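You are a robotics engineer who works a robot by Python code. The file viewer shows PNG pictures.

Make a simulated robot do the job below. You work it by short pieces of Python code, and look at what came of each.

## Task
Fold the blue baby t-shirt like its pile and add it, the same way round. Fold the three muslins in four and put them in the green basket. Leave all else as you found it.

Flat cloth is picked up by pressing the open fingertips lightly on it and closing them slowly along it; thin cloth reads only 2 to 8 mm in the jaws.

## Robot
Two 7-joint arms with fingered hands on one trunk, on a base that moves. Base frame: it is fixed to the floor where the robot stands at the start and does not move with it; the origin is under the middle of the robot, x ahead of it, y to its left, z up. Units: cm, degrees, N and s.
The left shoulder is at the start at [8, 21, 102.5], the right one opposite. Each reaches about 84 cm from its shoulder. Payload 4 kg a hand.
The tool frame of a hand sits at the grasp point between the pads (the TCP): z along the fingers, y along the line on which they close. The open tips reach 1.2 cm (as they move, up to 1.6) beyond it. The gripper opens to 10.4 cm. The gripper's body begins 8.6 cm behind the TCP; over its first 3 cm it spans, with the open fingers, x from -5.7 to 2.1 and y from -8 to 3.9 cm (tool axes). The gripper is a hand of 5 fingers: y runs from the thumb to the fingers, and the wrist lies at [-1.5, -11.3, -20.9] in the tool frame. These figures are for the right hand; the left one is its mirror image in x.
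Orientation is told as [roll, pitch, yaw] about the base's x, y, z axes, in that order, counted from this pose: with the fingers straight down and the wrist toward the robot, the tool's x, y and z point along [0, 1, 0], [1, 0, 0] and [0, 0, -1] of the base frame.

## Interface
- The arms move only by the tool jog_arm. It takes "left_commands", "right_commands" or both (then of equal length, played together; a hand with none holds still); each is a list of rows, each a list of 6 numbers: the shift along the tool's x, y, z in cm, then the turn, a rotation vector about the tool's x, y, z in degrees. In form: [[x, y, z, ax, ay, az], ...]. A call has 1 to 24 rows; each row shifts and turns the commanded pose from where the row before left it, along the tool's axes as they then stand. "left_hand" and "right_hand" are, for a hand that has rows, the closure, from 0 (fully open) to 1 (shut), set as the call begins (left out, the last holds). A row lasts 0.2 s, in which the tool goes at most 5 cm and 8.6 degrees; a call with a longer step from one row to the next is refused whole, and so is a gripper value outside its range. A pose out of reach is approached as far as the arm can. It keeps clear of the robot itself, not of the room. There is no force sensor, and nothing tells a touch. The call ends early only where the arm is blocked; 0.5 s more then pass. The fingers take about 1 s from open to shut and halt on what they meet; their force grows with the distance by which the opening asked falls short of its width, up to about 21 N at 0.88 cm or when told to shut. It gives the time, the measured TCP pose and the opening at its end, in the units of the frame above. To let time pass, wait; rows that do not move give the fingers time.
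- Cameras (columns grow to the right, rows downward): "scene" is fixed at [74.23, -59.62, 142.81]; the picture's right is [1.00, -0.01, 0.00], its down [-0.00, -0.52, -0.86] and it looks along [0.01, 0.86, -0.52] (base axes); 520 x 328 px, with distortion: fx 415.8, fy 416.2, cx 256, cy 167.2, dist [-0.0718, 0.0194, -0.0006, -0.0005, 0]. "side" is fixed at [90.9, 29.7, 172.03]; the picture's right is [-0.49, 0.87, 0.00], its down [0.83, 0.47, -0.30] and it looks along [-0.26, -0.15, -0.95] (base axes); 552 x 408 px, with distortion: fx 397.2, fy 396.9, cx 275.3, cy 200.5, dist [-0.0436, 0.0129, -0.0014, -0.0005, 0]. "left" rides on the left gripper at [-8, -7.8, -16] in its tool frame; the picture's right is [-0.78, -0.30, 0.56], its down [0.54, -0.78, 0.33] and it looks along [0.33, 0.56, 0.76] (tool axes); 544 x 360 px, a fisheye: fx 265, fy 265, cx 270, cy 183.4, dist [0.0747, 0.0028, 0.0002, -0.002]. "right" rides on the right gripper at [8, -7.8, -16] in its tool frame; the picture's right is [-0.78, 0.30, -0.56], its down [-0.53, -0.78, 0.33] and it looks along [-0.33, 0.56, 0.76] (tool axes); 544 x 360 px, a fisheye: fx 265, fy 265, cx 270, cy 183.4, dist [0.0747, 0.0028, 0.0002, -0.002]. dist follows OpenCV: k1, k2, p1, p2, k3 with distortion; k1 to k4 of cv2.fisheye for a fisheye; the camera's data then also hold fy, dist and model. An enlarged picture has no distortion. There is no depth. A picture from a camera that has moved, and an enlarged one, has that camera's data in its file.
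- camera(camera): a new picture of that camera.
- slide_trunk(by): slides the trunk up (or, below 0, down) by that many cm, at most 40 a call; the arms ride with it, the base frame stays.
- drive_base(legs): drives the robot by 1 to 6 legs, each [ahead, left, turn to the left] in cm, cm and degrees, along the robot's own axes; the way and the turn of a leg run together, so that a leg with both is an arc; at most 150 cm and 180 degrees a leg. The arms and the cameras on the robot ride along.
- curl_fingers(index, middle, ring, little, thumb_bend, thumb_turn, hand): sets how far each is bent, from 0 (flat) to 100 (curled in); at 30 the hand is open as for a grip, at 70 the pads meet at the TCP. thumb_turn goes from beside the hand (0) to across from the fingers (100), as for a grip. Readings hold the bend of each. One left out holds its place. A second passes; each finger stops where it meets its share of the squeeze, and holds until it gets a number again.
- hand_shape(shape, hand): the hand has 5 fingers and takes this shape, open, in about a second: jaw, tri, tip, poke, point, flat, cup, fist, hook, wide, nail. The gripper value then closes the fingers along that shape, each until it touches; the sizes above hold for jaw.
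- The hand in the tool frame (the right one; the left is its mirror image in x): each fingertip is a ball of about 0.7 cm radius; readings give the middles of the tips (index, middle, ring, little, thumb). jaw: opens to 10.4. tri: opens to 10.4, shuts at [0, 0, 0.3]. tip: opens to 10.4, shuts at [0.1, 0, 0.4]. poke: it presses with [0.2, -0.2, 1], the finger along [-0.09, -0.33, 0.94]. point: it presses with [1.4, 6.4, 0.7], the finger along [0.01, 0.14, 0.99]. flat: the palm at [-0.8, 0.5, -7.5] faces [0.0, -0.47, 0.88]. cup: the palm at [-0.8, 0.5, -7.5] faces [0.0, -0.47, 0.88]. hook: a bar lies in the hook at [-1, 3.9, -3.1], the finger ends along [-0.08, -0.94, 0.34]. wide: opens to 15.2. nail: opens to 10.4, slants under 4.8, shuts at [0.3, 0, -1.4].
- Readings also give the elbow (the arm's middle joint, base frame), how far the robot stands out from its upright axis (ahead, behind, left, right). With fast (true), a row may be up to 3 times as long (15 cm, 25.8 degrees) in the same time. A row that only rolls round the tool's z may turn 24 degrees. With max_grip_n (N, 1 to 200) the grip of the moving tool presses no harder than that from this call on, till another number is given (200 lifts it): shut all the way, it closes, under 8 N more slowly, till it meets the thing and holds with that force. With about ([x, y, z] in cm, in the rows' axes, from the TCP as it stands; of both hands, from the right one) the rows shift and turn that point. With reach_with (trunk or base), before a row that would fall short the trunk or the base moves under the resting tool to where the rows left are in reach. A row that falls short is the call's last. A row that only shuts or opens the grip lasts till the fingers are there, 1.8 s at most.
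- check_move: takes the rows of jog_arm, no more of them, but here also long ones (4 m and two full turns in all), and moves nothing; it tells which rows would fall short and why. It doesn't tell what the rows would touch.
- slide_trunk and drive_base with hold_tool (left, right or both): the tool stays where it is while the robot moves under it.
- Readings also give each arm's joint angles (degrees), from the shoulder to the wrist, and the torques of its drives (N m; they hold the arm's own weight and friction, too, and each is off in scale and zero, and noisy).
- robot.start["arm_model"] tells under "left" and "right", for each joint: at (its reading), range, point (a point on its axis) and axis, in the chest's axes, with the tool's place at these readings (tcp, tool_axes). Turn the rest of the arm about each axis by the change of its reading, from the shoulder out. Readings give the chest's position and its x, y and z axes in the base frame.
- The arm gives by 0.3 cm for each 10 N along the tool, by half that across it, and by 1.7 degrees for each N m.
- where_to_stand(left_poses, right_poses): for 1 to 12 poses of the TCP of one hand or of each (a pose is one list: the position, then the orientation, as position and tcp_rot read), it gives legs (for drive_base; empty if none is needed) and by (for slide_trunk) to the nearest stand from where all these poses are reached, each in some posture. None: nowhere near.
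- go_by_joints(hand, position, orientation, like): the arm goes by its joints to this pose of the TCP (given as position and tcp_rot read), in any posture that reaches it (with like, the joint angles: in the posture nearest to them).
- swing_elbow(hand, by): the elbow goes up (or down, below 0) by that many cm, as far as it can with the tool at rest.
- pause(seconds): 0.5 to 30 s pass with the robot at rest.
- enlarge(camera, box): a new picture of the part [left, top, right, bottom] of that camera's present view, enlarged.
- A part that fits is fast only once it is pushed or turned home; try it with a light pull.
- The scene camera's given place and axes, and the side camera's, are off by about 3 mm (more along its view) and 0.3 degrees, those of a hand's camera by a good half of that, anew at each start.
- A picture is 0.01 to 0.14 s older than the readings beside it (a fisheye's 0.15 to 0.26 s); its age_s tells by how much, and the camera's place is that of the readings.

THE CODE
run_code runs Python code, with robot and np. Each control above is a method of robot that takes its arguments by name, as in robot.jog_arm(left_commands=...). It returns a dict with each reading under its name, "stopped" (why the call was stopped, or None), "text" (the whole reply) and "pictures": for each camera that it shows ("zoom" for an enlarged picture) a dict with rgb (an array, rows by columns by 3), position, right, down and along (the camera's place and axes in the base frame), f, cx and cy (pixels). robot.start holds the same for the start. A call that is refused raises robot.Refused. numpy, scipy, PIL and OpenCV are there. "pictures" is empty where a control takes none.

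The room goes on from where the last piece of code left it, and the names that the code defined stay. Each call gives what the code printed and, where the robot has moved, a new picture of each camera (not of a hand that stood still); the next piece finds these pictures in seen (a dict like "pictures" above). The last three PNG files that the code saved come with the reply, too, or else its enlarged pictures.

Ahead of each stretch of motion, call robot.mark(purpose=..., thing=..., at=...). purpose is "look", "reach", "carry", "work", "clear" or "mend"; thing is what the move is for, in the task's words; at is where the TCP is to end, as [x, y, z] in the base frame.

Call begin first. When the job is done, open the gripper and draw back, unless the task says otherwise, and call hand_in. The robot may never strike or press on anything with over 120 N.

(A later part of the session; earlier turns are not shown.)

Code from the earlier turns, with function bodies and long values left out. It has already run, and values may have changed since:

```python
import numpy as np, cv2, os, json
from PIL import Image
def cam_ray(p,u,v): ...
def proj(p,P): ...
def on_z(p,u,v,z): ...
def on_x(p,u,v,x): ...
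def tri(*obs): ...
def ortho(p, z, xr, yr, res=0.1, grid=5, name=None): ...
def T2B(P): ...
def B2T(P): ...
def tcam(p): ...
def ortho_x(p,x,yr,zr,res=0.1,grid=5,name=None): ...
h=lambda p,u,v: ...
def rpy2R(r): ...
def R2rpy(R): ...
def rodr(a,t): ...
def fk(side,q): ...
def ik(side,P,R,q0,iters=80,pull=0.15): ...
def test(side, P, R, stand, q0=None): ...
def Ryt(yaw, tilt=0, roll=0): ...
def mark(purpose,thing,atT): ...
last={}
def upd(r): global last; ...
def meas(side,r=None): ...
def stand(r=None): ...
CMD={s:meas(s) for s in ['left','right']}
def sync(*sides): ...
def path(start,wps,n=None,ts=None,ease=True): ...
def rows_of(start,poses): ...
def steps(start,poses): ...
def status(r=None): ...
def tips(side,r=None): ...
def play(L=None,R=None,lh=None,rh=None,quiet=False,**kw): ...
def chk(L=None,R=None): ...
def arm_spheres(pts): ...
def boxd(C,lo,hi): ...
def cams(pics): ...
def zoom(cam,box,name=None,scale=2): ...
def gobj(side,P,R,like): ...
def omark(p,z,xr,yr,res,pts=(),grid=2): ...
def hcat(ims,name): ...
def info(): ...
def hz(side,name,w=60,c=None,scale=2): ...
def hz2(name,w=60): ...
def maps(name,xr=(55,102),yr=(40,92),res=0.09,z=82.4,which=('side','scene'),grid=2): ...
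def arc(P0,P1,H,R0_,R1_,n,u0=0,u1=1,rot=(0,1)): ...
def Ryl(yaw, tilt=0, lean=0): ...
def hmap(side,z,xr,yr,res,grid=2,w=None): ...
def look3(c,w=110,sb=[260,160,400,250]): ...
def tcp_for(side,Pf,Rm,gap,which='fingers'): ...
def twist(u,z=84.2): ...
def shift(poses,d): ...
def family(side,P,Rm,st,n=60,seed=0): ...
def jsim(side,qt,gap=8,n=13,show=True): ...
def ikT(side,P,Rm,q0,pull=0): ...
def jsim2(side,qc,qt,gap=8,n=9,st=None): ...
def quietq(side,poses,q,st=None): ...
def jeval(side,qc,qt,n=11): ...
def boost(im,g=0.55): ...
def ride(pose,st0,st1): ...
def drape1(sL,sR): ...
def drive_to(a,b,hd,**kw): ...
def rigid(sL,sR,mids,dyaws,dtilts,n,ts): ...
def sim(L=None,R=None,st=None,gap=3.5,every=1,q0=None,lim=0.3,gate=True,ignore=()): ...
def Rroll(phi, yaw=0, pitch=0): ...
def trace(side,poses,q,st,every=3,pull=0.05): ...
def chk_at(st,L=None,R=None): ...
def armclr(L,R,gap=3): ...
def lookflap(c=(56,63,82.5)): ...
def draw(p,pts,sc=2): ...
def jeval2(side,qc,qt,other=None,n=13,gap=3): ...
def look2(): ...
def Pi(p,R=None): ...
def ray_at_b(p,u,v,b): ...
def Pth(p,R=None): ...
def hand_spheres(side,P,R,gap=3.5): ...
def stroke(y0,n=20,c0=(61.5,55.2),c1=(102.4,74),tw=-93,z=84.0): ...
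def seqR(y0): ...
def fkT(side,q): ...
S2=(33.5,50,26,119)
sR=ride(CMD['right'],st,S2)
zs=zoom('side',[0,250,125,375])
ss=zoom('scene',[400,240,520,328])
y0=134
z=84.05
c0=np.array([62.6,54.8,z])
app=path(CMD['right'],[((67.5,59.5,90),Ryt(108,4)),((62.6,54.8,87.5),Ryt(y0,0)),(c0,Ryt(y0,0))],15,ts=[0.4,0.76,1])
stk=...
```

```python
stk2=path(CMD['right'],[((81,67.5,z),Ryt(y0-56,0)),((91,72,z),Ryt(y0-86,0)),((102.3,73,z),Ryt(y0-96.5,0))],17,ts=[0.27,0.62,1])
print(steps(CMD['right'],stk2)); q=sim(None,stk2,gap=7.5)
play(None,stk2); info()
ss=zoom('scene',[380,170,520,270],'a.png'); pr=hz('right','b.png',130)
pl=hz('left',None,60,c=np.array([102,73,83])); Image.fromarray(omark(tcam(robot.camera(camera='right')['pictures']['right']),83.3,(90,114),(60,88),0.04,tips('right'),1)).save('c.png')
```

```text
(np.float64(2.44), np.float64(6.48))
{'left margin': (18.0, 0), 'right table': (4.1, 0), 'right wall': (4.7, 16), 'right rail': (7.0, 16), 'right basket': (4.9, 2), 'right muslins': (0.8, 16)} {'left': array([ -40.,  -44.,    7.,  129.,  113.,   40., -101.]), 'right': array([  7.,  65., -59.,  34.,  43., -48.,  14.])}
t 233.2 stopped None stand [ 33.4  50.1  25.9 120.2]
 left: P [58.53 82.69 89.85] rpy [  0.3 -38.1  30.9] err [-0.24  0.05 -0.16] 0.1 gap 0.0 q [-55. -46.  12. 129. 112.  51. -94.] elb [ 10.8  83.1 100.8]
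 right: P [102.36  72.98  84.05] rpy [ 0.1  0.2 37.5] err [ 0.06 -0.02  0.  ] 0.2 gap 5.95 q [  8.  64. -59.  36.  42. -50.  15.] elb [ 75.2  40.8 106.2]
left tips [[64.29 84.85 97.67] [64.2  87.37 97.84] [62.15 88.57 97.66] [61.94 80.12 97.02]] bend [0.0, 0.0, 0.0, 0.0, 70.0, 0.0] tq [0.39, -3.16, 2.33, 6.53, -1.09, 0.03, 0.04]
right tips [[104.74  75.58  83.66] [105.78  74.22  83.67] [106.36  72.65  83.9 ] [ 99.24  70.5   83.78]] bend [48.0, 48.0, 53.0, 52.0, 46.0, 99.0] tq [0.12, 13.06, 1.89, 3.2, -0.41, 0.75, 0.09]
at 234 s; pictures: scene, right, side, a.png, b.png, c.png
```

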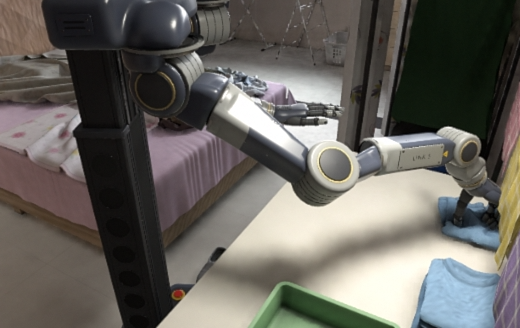

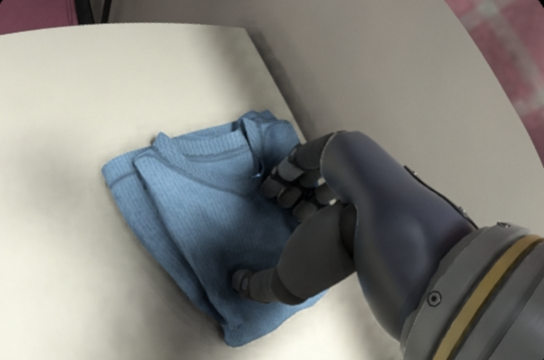

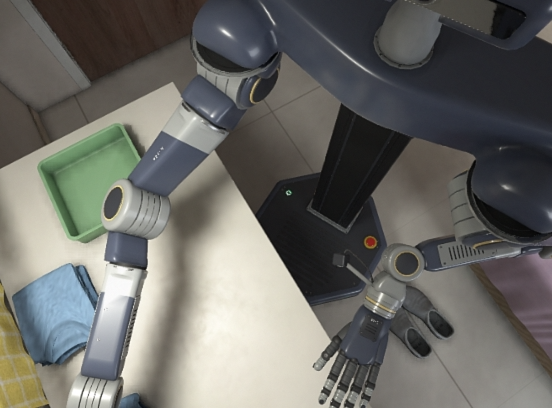

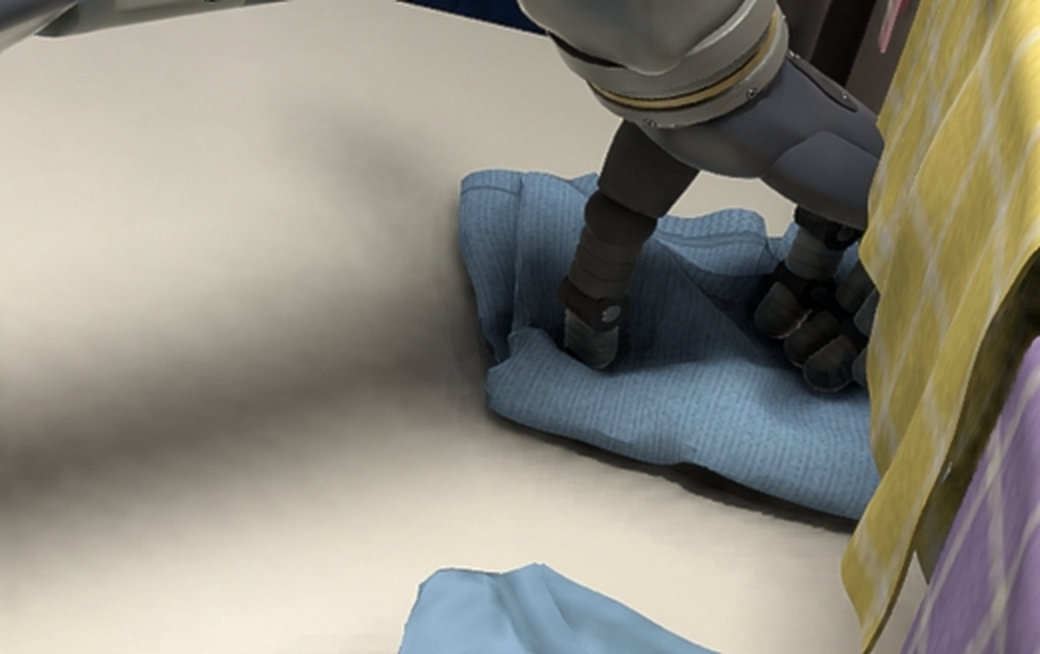

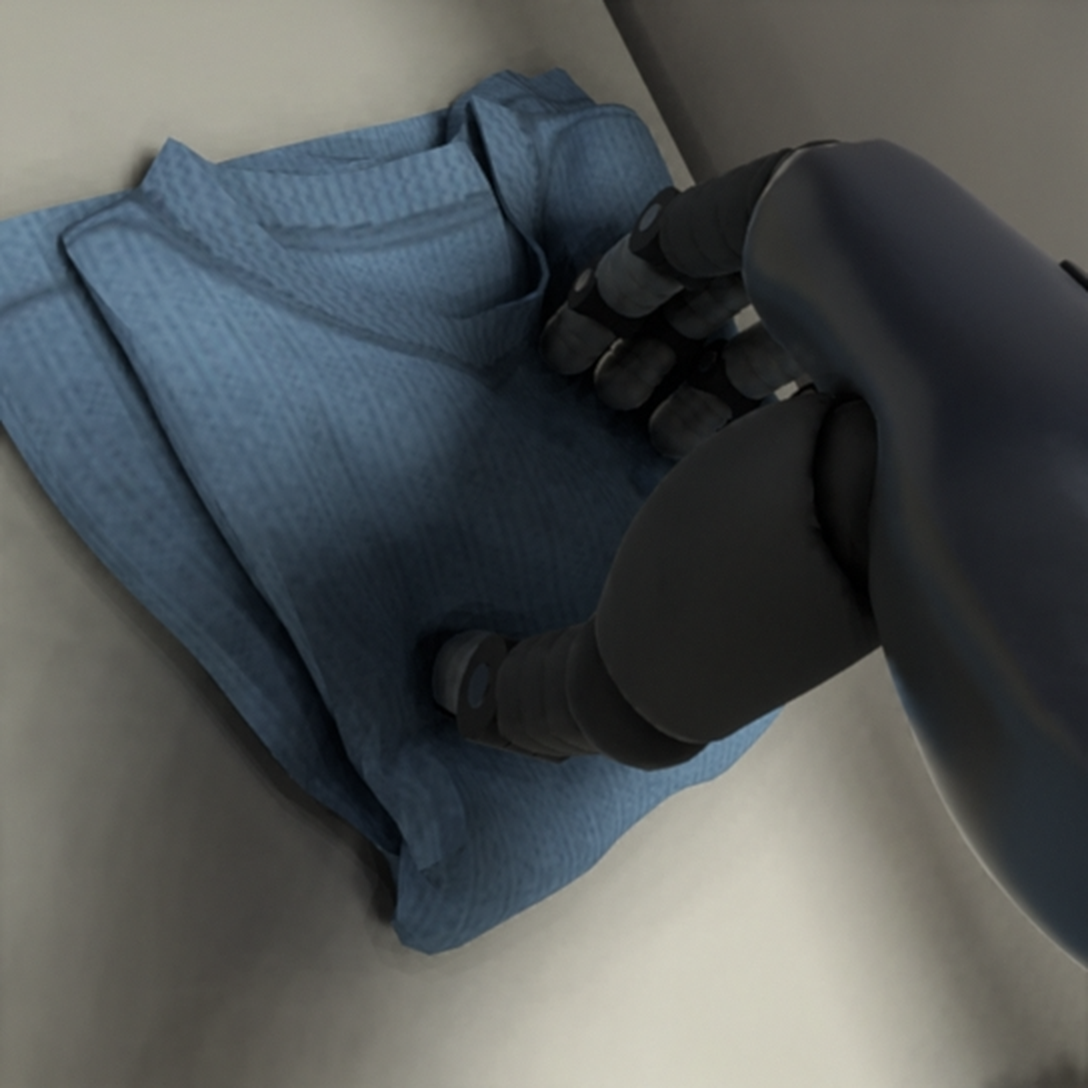

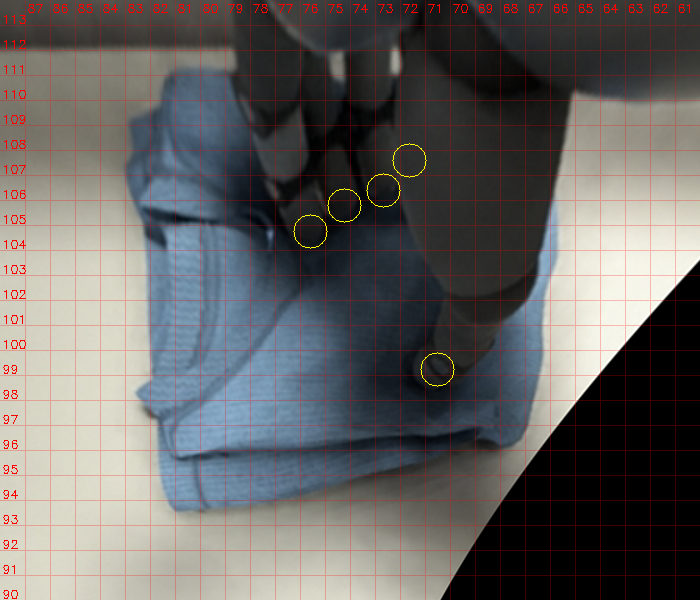

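```python
Rr=path(CMD['right'],[((101.6,72.3,87.2),Ryt(41,6)),((100.6,67.5,88.3),Ryt(54,22)),((101,64.5,87.5),Ryt(64,33))],11,ts=[0.3,0.68,1])
q=sim(None,Rr,gap=6)
mark('reach','blue baby t-shirt',Rr[-1][0])
play(None,Rr[:3],quiet=True); play(None,Rr[3:],rh=0.5); info()
ss=zoom('scene',[380,170,520,270],'a.png'); pr=hz('right','b.png',120,c=np.array([102,72,83])); Image.fromarray(omark(tcam(robot.camera(camera='right')['pictures']['right']),83.3,(90,114),(60,88),0.04,tips('right'),1)).save('c.png')
```

```text
{'left margin': (18.1, 10), 'right table': (4.6, 10), 'right wall': (5.2, 0), 'right rail': (7.0, 0), 'right pile': (3.1, 10), 'right basket': (4.0, 10), 'right muslins': (-0.4, 2)} {'left': array([-42., -44.,   7., 129., 112.,  42., -99.]), 'right': array([ 41.,  44., -57.,  61.,  92., -36., -62.])}
Traceback (most recent call last):
  File "code147", line 2, in <module>
    q=sim(None,Rr,gap=6)
  File "code88", line 12, in sim
    if bad and gate: raise RuntimeError(f'clearance {bad}')
                     ^^^^^^^^^^^^^^^^^^^^^^^^^^^^^^^^^^^^^^
RuntimeError: clearance {'right muslins': (-0.4, 2)}
at 234 s; pictures: none, as the robot has not moved
```

```python
Rr=path(CMD['right'],[((101.9,72.6,86.3),Ryt(39,10)),((100.6,68,88.0),Ryt(54,25)),((101,64.5,87.5),Ryt(64,33))],11,ts=[0.3,0.68,1])
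q=sim(None,Rr,gap=6)
mark('reach','blue baby t-shirt',Rr[-1][0])
play(None,Rr[:3],quiet=True); play(None,Rr[3:],rh=0.5); info()
ss=zoom('scene',[380,170,520,270],'a.png'); pr=hz('right','b.png',120,c=np.array([102,72,83])); Image.fromarray(omark(tcam(robot.camera(camera='right')['pictures']['right']),83.3,(90,114),(60,88),0.04,tips('right'),1)).save('c.png')
```

```text
{'left margin': (18.1, 10), 'right table': (4.5, 0), 'right wall': (5.1, 0), 'right rail': (7.4, 0), 'right pile': (3.1, 10), 'right basket': (4.4, 10), 'right muslins': (0.5, 1)} {'left': array([-42., -44.,   7., 129., 112.,  42., -99.]), 'right': array([ 42.,  45., -61.,  61.,  95., -34., -62.])}
t 237.9 stopped None stand [ 33.4  50.   25.9 120.1]
 left: P [58.57 82.63 89.86] rpy [  0.3 -38.1  30.9] err [-0.2  -0.01 -0.15] 0.1 gap 0.0 q [-55. -46.  12. 129. 112.  51. -94.] elb [ 10.7  83.3 100.7]
 right: P [101.09  64.48  87.44] rpy [ -0.3 -32.9  64.1] err [ 0.09 -0.02 -0.06] 0.3 gap 5.13 q [ 44.  47. -67.  62.  99. -32. -62.] elb [69.9 25.9 99.2]
left tips [[64.34 84.79 97.68] [64.24 87.31 97.85] [62.19 88.52 97.67] [61.99 80.06 97.03]] bend [0.0, 0.0, 0.0, 0.0, 70.0, 0.0] tq [0.45, -2.99, 2.48, 6.3, -1.12, 0.06, 0.07]
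right tips [[101.86  67.48  88.85] [103.35  66.71  88.96] [104.81  65.84  89.33] [ 99.88  61.99  85.38]] bend [50.0, 50.0, 50.0, 50.0, 51.0, 100.0] tq [-1.16, 10.96, 3.08, 4.64, 0.39, 0.61, 0.1]
at 238 s; pictures: scene, right, side, a.png, b.png, c.png
```

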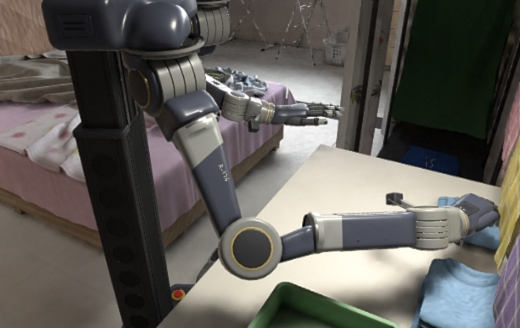

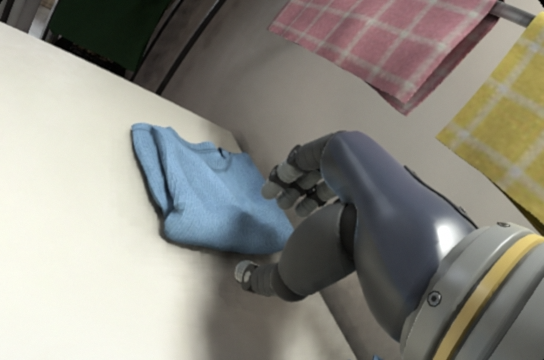

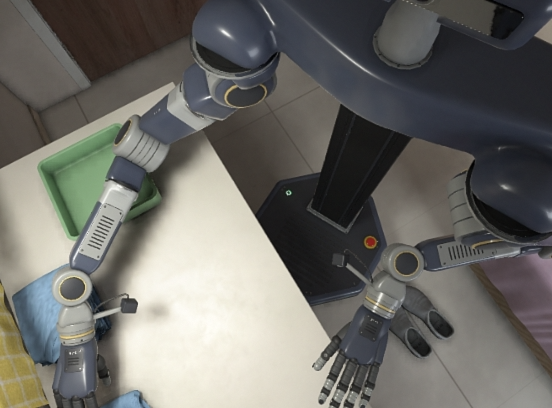

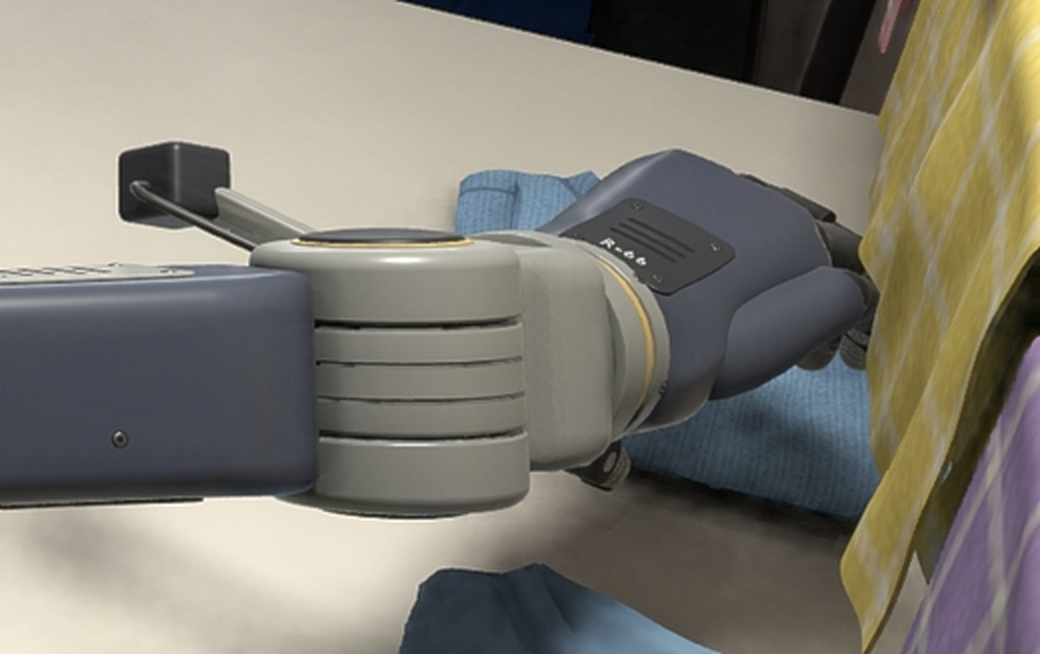

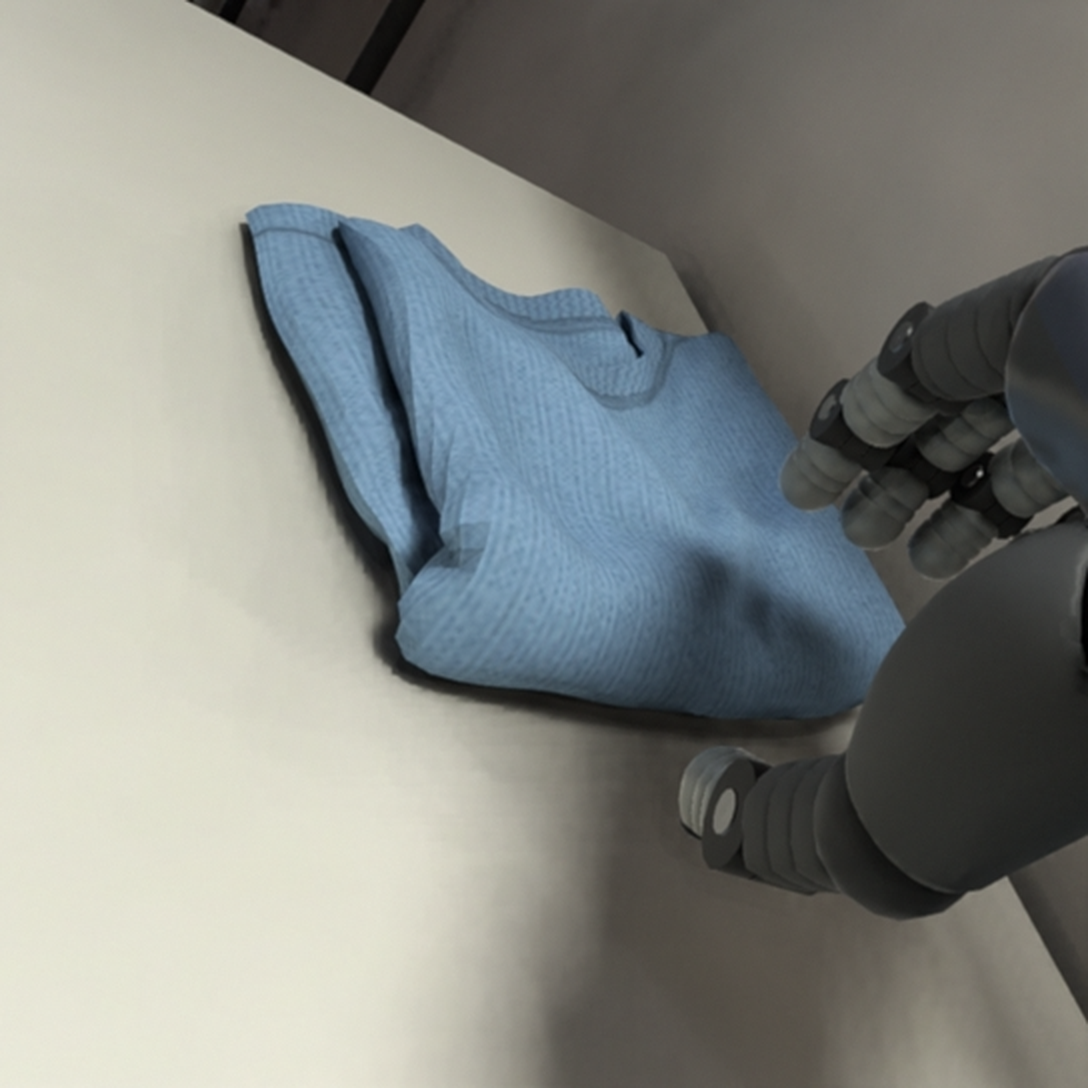

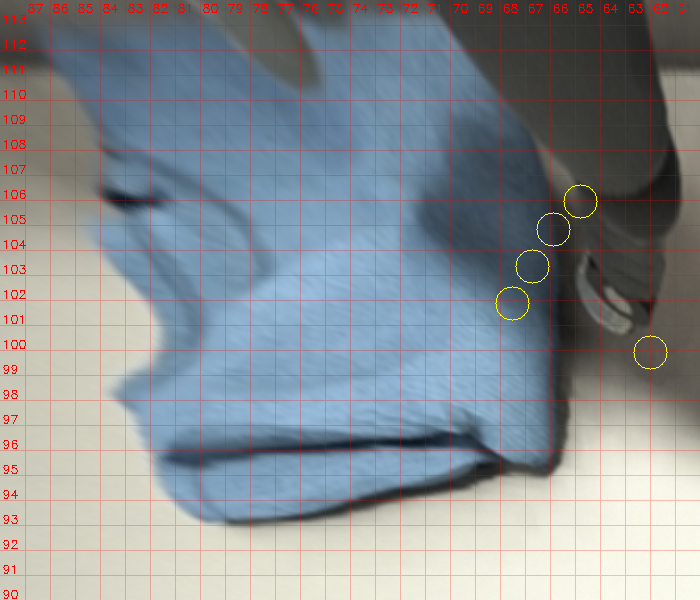

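```python
Rs=Ryt(66,28); Pg=tcp_for('right',(101.5,64.8,82.8),Rs,4.2,'thumb'); print(Pg)
Rr=path(CMD['right'],[(Pg+[-0.3,-0.8,0.9],Rs),(Pg,Rs)],6)
cl=path((Pg,Rs),[(Pg+[0.2,0.5,-0.9],Rs)],6,ease=False)
q=sim(None,Rr+cl,gap=2.5)
mark('reach','blue baby t-shirt',cl[-1][0])
play(None,Rr,rh=0.6,quiet=True); print(tips('right').round(2))
play(None,cl+[cl[-1]],rh=1,max_grip_n=7); info()
pr=hz('right','b.png',90,c=np.array([102,68,83.5]))
```

```text
[102.5  66.9  84.4]
{'left margin': (17.9, 0), 'right table': (1.6, 11), 'right wall': (6.2, 11), 'right pile': (0.9, 11), 'right basket': (4.7, 11), 'right muslins': (2.1, 1)} {'left': array([ -42.,  -44.,    8.,  129.,  113.,   42., -100.]), 'right': array([ 28.,  48., -51.,  45.,  94., -37., -69.])}
[[103.   69.5  85.4]
 [104.5  68.7  85.4]
 [105.8  67.9  85.8]
 [107.3  66.9  86.9]
 [101.5  64.5  82.8]]
t 241.3 stopped None stand [ 33.4  49.9  25.9 120.1]
 left: P [58.53 82.65 89.85] rpy [  0.3 -38.   30.8] err [-0.24  0.   -0.16] 0.1 gap 0.0 q [-55. -46.  12. 129. 113.  51. -94.] elb [ 11.1  83.3 100.6]
 right: P [102.64  67.36  83.83] rpy [  0.  -28.1  65.8] err [-0.01 -0.09  0.34] 0.2 gap 0.0 q [ 32.  51. -62.  47. 103. -33. -68.] elb [ 72.   30.3 100. ]
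left tips [[64.31 84.8  97.66] [64.22 87.32 97.83] [62.17 88.53 97.65] [61.95 80.07 97.02]] bend [0.0, 0.0, 0.0, 0.0, 70.0, 0.0] tq [0.57, -2.87, 2.54, 6.55, -1.1, 0.02, 0.02]
right tips [[102.31  68.24  83.6 ] [103.87  67.41  83.56] [105.29  66.46  83.98] [102.25  66.57  83.05]] bend [70.0, 71.0, 71.0, 71.0, 68.0, 100.0] tq [-0.52, 9.72, 1.78, 3.17, 0.0, 0.2, -0.07]
at 241 s; pictures: scene, right, side, b.png
```

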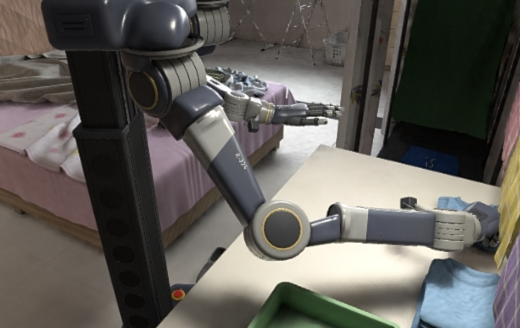

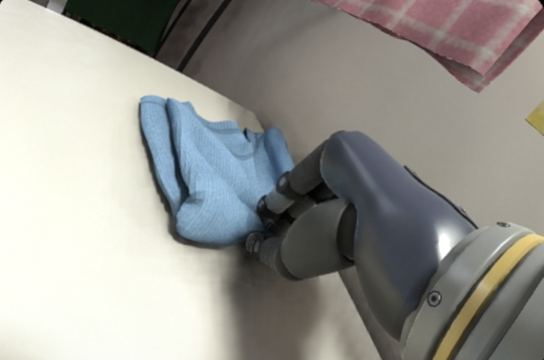

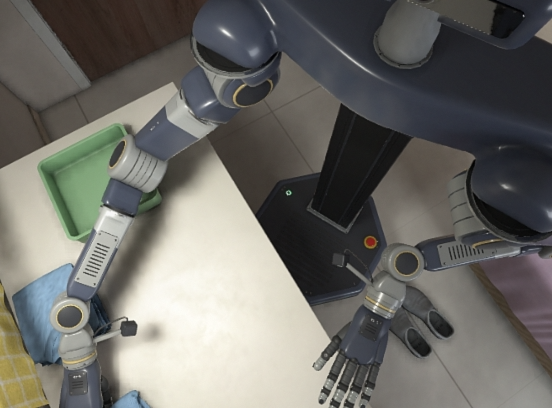

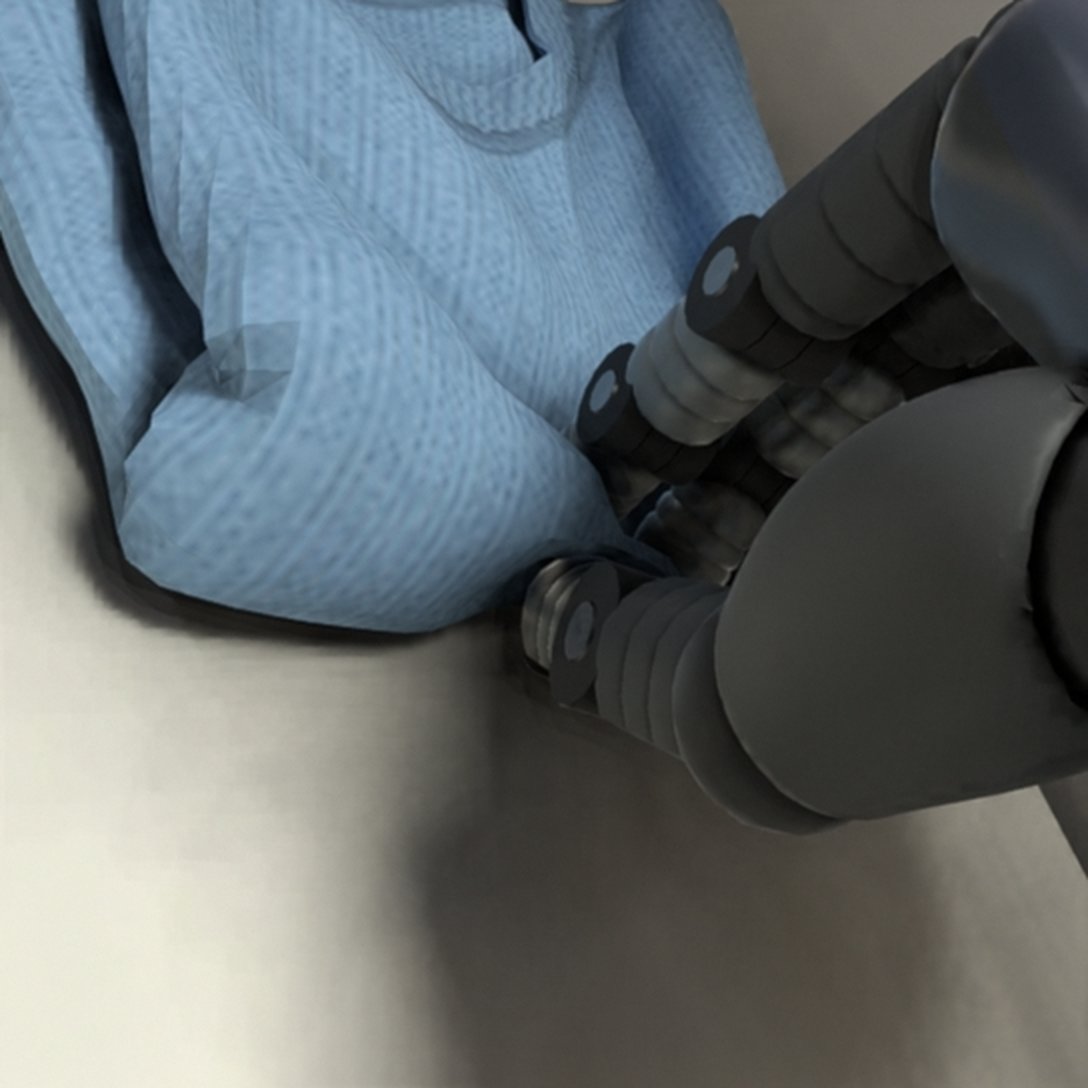

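```python
Rd=Ryt(66,47)
D1=path(CMD['right'],[((102.7,65.5,86),Ryt(66,33)),((102.8,61.5,89.3),Ryt(66,42)),((102.9,56,91),Rd)],10)
D2=path(D1[-1],[((103,45,90.8),Ryt(66,46)),((103,37.4,89.6),Ryt(66,42))],14)
q=sim(None,D1+D2,gap=0,gate=False)
q=trace('right',D1+D2,np.array(last['right_joint angles']),stand(),4)
```

```text
{'left margin': (17.9, 0), 'right table': (2.5, 0), 'right wall': (6.5, 0), 'right pile': (1.3, 0), 'right basket': (1.7, 13), 'right muslins': (-0.0, 12)} {'left': array([ -38.,  -44.,    6.,  129.,  113.,   39., -102.]), 'right': array([ 58.,  45., -25.,  44.,  96., -80., -92.])}
   r 0 [102.7  66.9  84.2] q [ 32.  50. -60.  47. 104. -34. -70.] mg 45 err 0.0 elb [ 72.  30. 100.] wr [96. 48. 97.]
   r 4 [102.8  62.6  88.7] q [ 41.  44. -53.  55. 108. -41. -80.] mg 53 err 0.0 elb [69. 28. 98.] wr [95. 42. 97.]
   r 8 [102.9  56.9  90.9] q [ 47.  41. -46.  57. 111. -50. -87.] mg 53 err 0.0 elb [66. 26. 96.] wr [95. 35. 97.]
   r 12 [102.9  53.   91. ] q [ 51.  40. -43.  56. 110. -56. -88.] mg 54 err 0.0 elb [65. 25. 96.] wr [95. 31. 97.]
   r 16 [103.   46.6  90.9] q [ 56.  41. -40.  54. 108. -65. -89.] mg 50 err 0.0 elb [65. 24. 97.] wr [95. 25. 97.]
   r 20 [103.   40.4  90.2] q [ 61.  44. -38.  48. 107. -73. -91.] mg 42 err 0.0 elb [65. 22. 98.] wr [95. 19. 98.]
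   r 23 [103.   37.4  89.6] q [ 62.  46. -37.  44. 106. -76. -92.] mg 39 err 0.0 elb [66. 21. 98.] wr [95. 16. 98.]
at 241 s; pictures: none, as the robot has not moved
```

```python
Rd=Ryt(66,47)
D1=path(CMD['right'],[((102.7,65.5,86),Ryt(66,33)),((102.8,61.5,89.2),Ryt(66,42)),((102.9,55,90.5),Rd)],11)
q=sim(None,D1,gap=0)
mark('carry','blue baby t-shirt',(103,37.4,89.6))
play(None,D1,max_grip_n=16); info()
pr=hz('right','a.png',110,c=np.array([102,62,87])); ss=zoom('scene',[380,190,520,300],'b.png'); zs=zoom('side',[0,270,150,408],'c.png')
```

```text
{'left margin': (17.9, 0), 'right table': (2.5, 0), 'right wall': (6.5, 0), 'right pile': (1.3, 0), 'right basket': (1.6, 10), 'right muslins': (0.5, 9)} {'left': array([ -42.,  -44.,    8.,  129.,  113.,   42., -100.]), 'right': array([ 44.,  37., -34.,  56., 103., -57., -88.])}
t 244.4 stopped None stand [ 33.5  50.   25.9 120.2]
 left: P [58.57 82.63 89.86] rpy [  0.3 -38.   30.8] err [-0.2  -0.02 -0.15] 0.1 gap 0.0 q [-55. -46.  12. 129. 112.  51. -94.] elb [ 10.8  83.1 100.7]
 right: P [102.93  54.86  90.57] rpy [  0.1 -47.1  65.7] err [ 0.03 -0.14  0.07] 0.3 gap 0.0 q [ 53.  41. -51.  57. 116. -51. -90.] elb [65.5 24.7 96.8]
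left tips [[64.36 84.78 97.67] [64.26 87.3  97.84] [62.21 88.51 97.66] [62.   80.05 97.03]] bend [0.0, 0.0, 0.0, 0.0, 70.0, 0.0] tq [0.4, -2.97, 2.46, 6.43, -1.15, 0.04, 0.06]
right tips [[102.37  55.55  90.48] [104.18  54.96  90.49] [105.39  53.82  90.58] [102.87  54.41  89.71]] bend [70.0, 70.0, 72.0, 72.0, 70.0, 100.0] tq [-0.6, 10.85, 2.59, 5.1, 0.75, -0.08, 0.11]
at 244 s; pictures: scene, right, side, a.png, b.png, c.png
```

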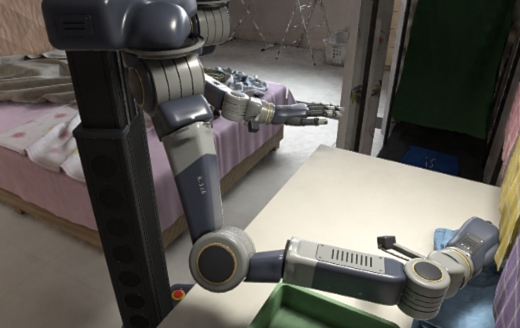

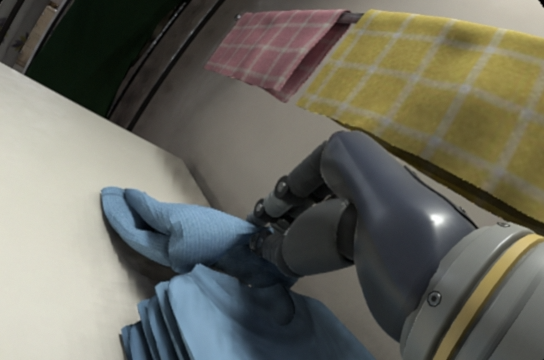

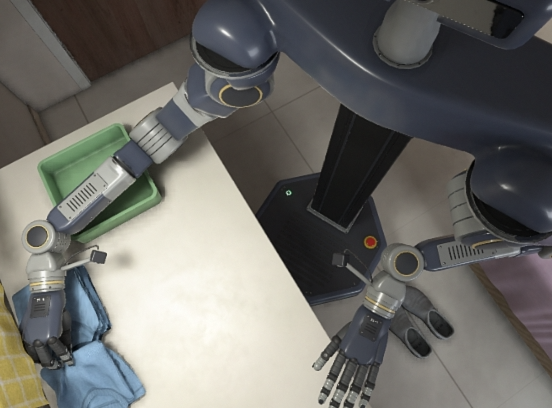

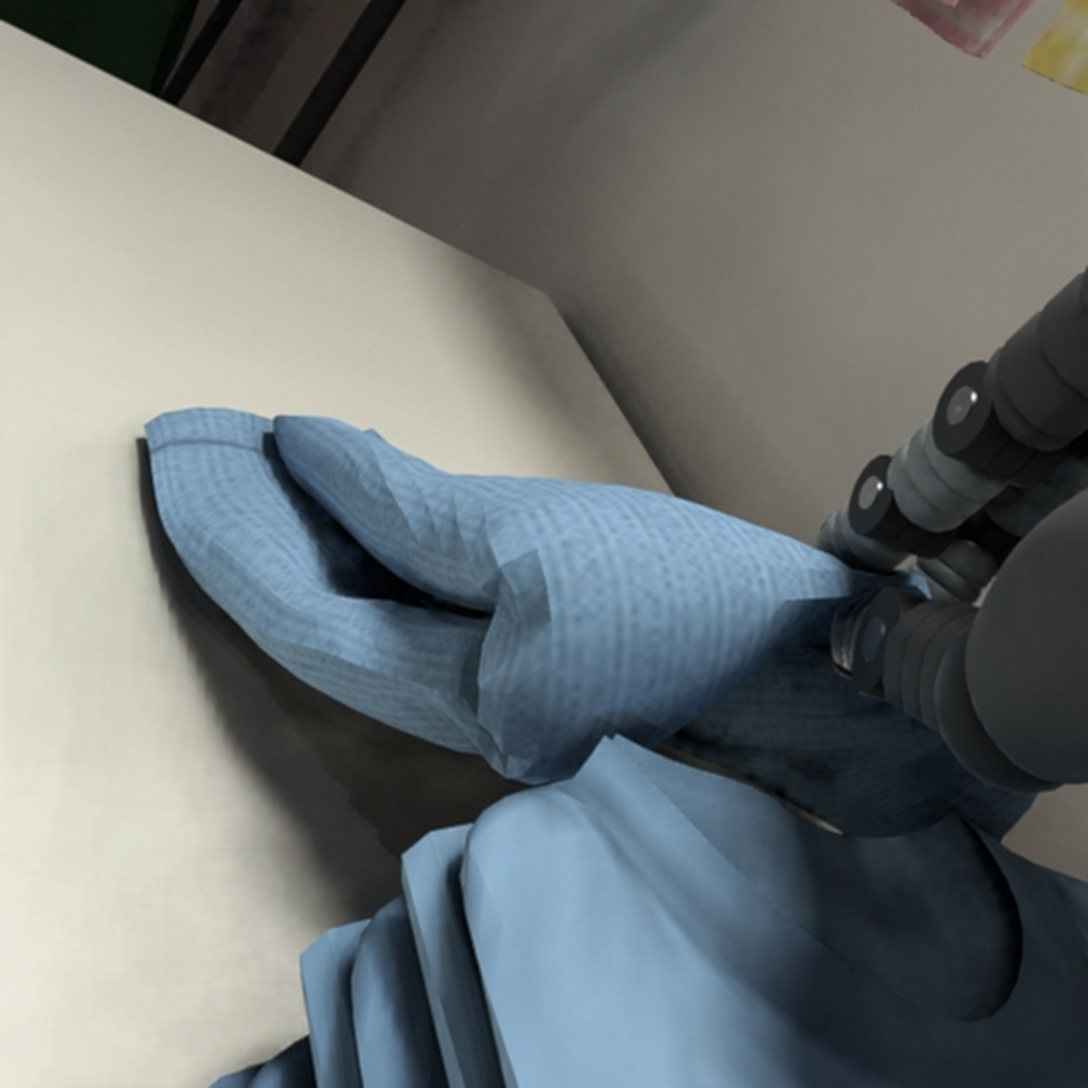

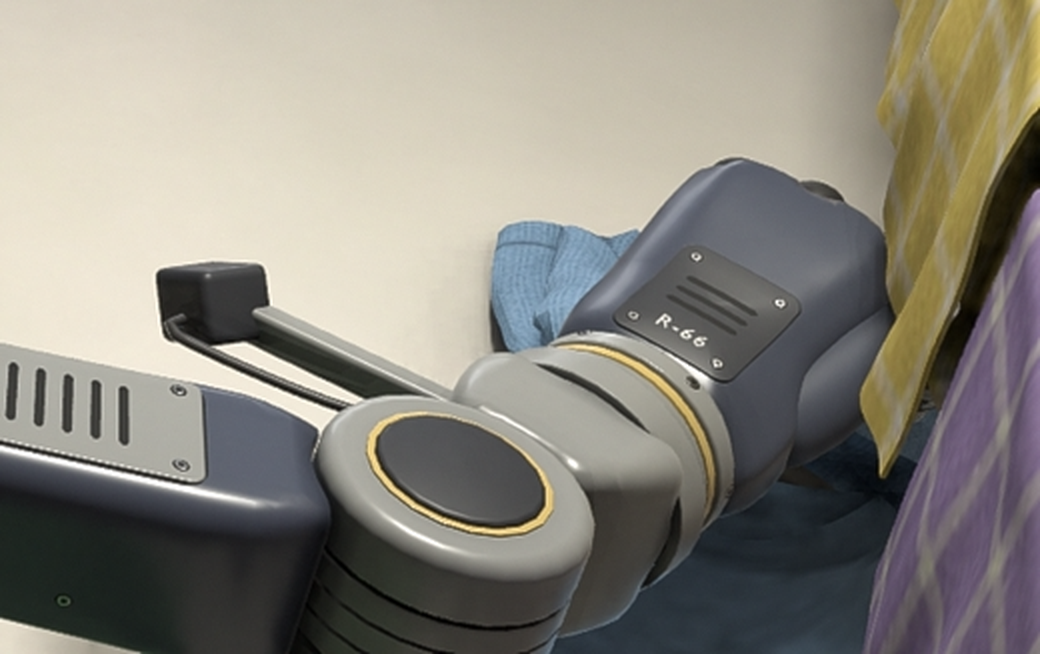

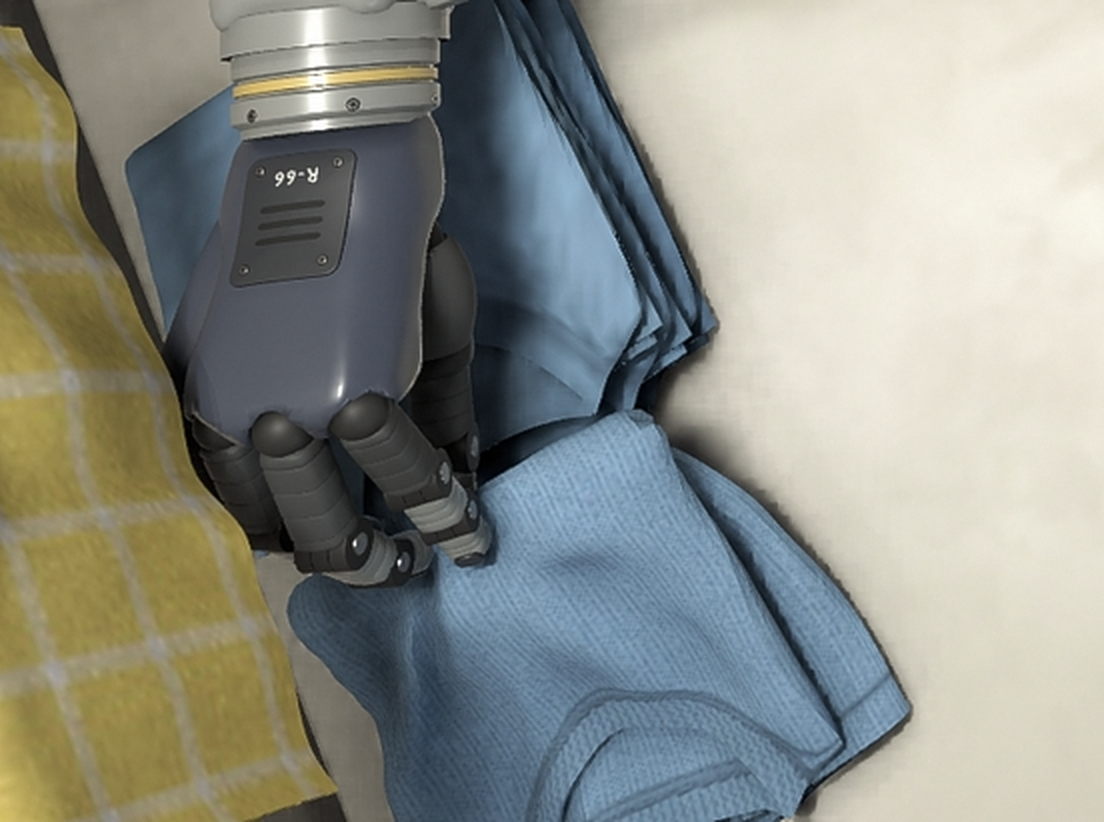

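```python
print('near corner',tri(h(pr,520,778),h(zs,645,412)))
print([ray_at_b(pr,1000/2,835/2,b_).round(1) for b_ in (54,55,56)])
for nm,(u,v) in {'pile collar tip':(612,738)}.items(): print(nm,tri(h(pr,u,v),h(zs,598,412)))
p_=tcam(robot.camera(camera='right')['pictures']['right'])
for u,v in [(300,105),(340,123),(400,157),(470,195),(540,225)]: print('muslin bottom',on_x(p_,u,v,104.0).round(1))
Image.fromarray(omark(zs,85,(88,114),(50,76),0.04,tips('right'),1)).save('a.png')
```

```text
near corner (array([97.6, 54.1, 86.1]), [0.2, 0.2])
[array([109.5,  54. ,  86.5]), array([111.3,  55. ,  85.7]), array([113.2,  56. ,  84.9])]
pile collar tip (array([98.3, 53.6, 87.4]), [0.02, 0.02])
muslin bottom [104.   61.7 100.4]
muslin bottom [104.   56.5 100.4]
muslin bottom [104.   50.6 100.1]
muslin bottom [104.   45.7 100.2]
muslin bottom [104.   41.7 100.8]
at 244 s; pictures: a.png
```

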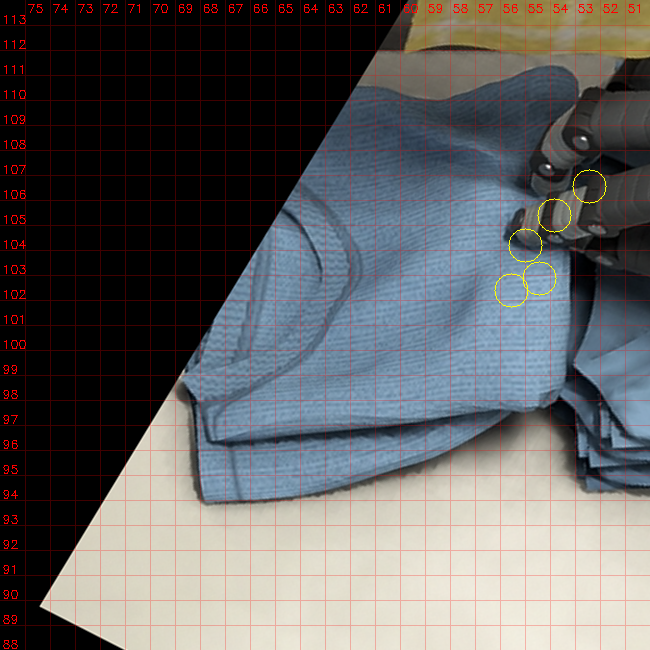

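```python
Rd=Ryt(66,52)
D2=path(CMD['right'],[((102.9,54.8,92.9),Rd),((102.9,51,93.0),Rd),((102.9,46.5,92.3),Ryt(66,50))],10,ts=[0.3,0.65,1])
q=sim(None,D2,gap=0,ignore=('right muslins',))
play(None,D2); 
pr=hz('right','a.png',110,c=np.array([102,52,89])); zs=zoom('side',[0,250,150,408],'c.png')
```

```text
{'left margin': (18.0, 9), 'right table': (7.8, 5), 'right wall': (6.9, 0), 'right pile': (2.3, 0), 'right basket': (1.8, 5), 'right muslins': (-1.5, 6)} {'left': array([-43., -45.,   8., 129., 112.,  42., -99.]), 'right': array([ 52.,  38., -27.,  54., 103., -70., -90.])}
t 247.2 stopped None stand [ 33.5  49.9  25.9 120.2]
 left: P [58.57 82.6  89.86] rpy [  0.3 -38.   30.8] err [-0.2  -0.04 -0.15] 0.1 gap 0.0 q [-55. -46.  12. 129. 112.  51. -94.] elb [ 11.   83.  100.8]
 right: P [102.86  46.28  92.43] rpy [  0.2 -50.2  65.8] err [-0.04 -0.22  0.13] 0.2 gap 0.0 q [ 61.  42. -48.  55. 119. -64. -92.] elb [64.6 22.3 96.9]
at 247 s; pictures: scene, right, side, a.png, c.png
```

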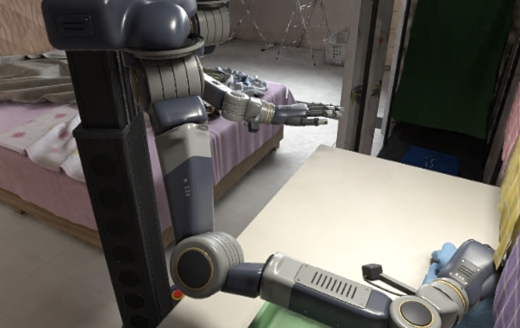

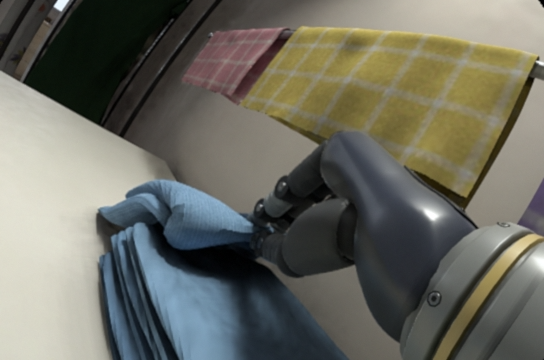

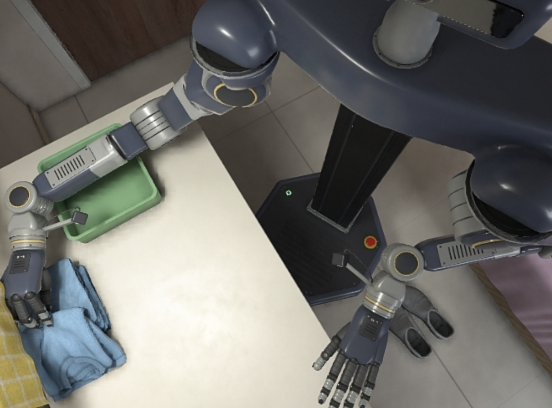

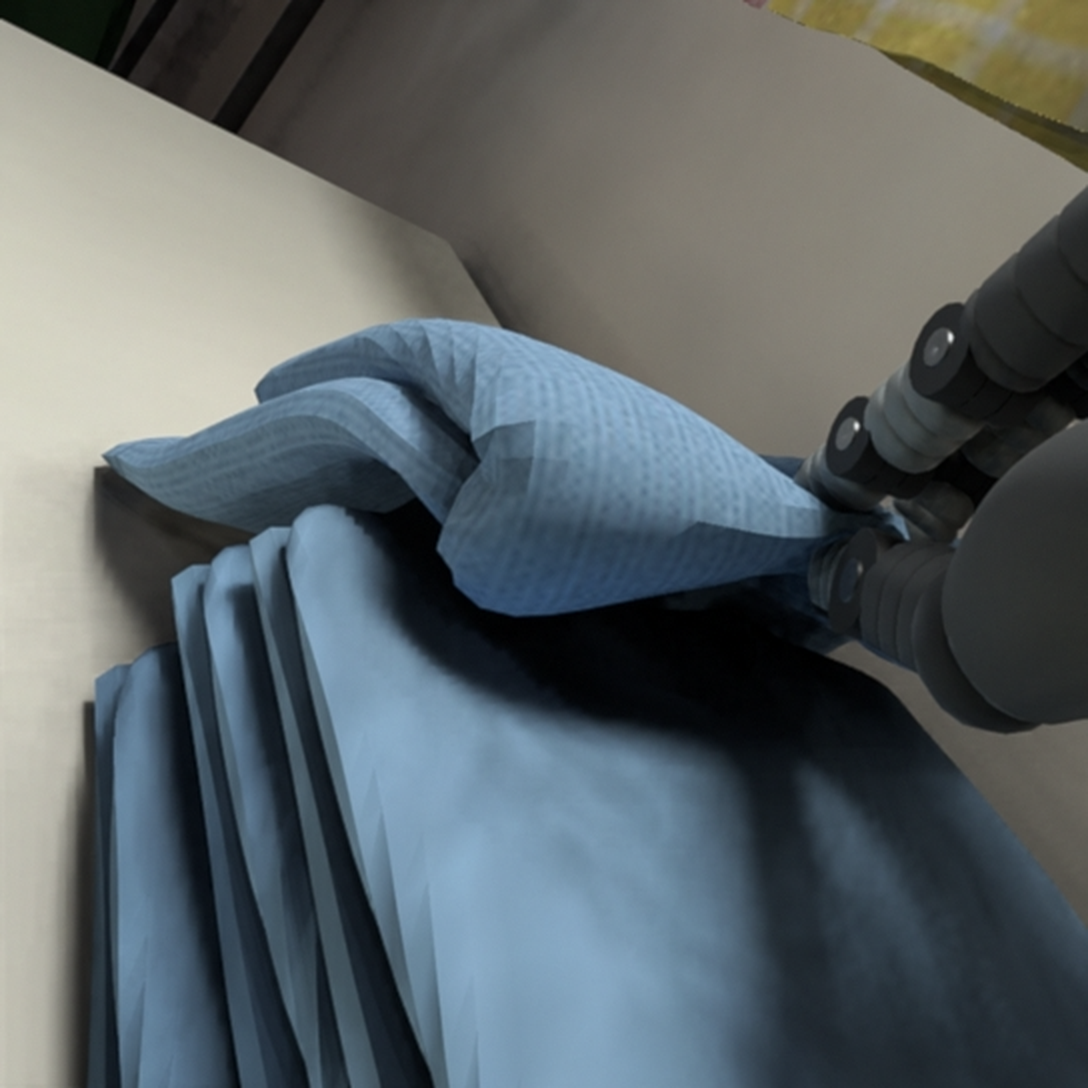

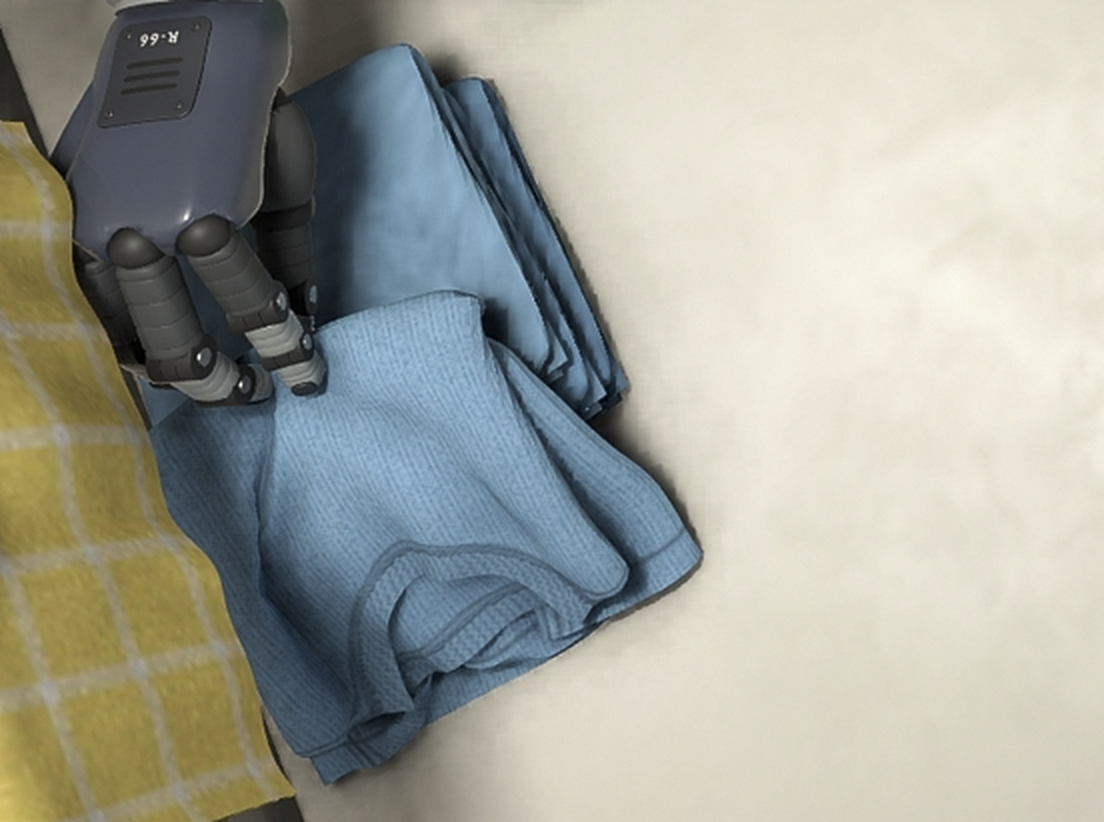

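```python
D3=path(CMD['right'],[((103.3,41.5,91.4),Ryt(66,47)),((103.3,37.3,89.7),Ryt(66,42))],10)
q=sim(None,D3,gap=0,ignore=('right muslins',))
play(None,D3); info()
pr=hz('right','a.png',110,c=np.array([102,44,89])); zs=zoom('side',[0,240,140,385],'b.png'); Image.fromarray(omark(zs,88.7,(90,114),(32,60),0.04,tips('right'),1)).save('c.png')
```

```text
{'left margin': (18.0, 9), 'right table': (7.1, 9), 'right wall': (6.3, 9), 'right pile': (2.3, 6), 'right basket': (3.0, 0), 'right muslins': (-1.0, 0)} {'left': array([-43., -45.,   8., 129., 112.,  42., -99.]), 'right': array([ 60.,  46., -31.,  44., 101., -78., -92.])}
t 249.8 stopped None stand [ 33.4  49.9  25.9 120.1]
 left: P [58.67 82.72 89.89] rpy [  0.3 -38.   30.8] err [-0.1   0.07 -0.12] 0.1 gap 0.0 q [-55. -46.  12. 129. 112.  51. -94.] elb [ 11.   83.  100.8]
 right: P [103.33  37.22  89.89] rpy [ -0.1 -42.4  66. ] err [ 0.03 -0.08  0.19] 0.4 gap 0.0 q [ 66.  50. -49.  44. 116. -73. -94.] elb [65.8 19.1 99.9]
left tips [[64.46 84.87 97.7 ] [64.36 87.39 97.87] [62.31 88.6  97.69] [62.1  80.14 97.06]] bend [0.0, 0.0, 0.0, 0.0, 70.0, 0.0] tq [0.57, -2.48, 2.67, 6.49, -1.06, 0.02, 0.0]
right tips [[102.77  37.91  89.76] [104.58  37.32  89.76] [105.8   36.19  89.9 ] [103.25  36.71  89.07]] bend [70.0, 70.0, 72.0, 72.0, 70.0, 100.0] tq [-0.33, 10.45, 1.9, 4.54, 0.6, -0.1, 0.1]
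at 250 s; pictures: scene, right, side, a.png, b.png, c.png
```

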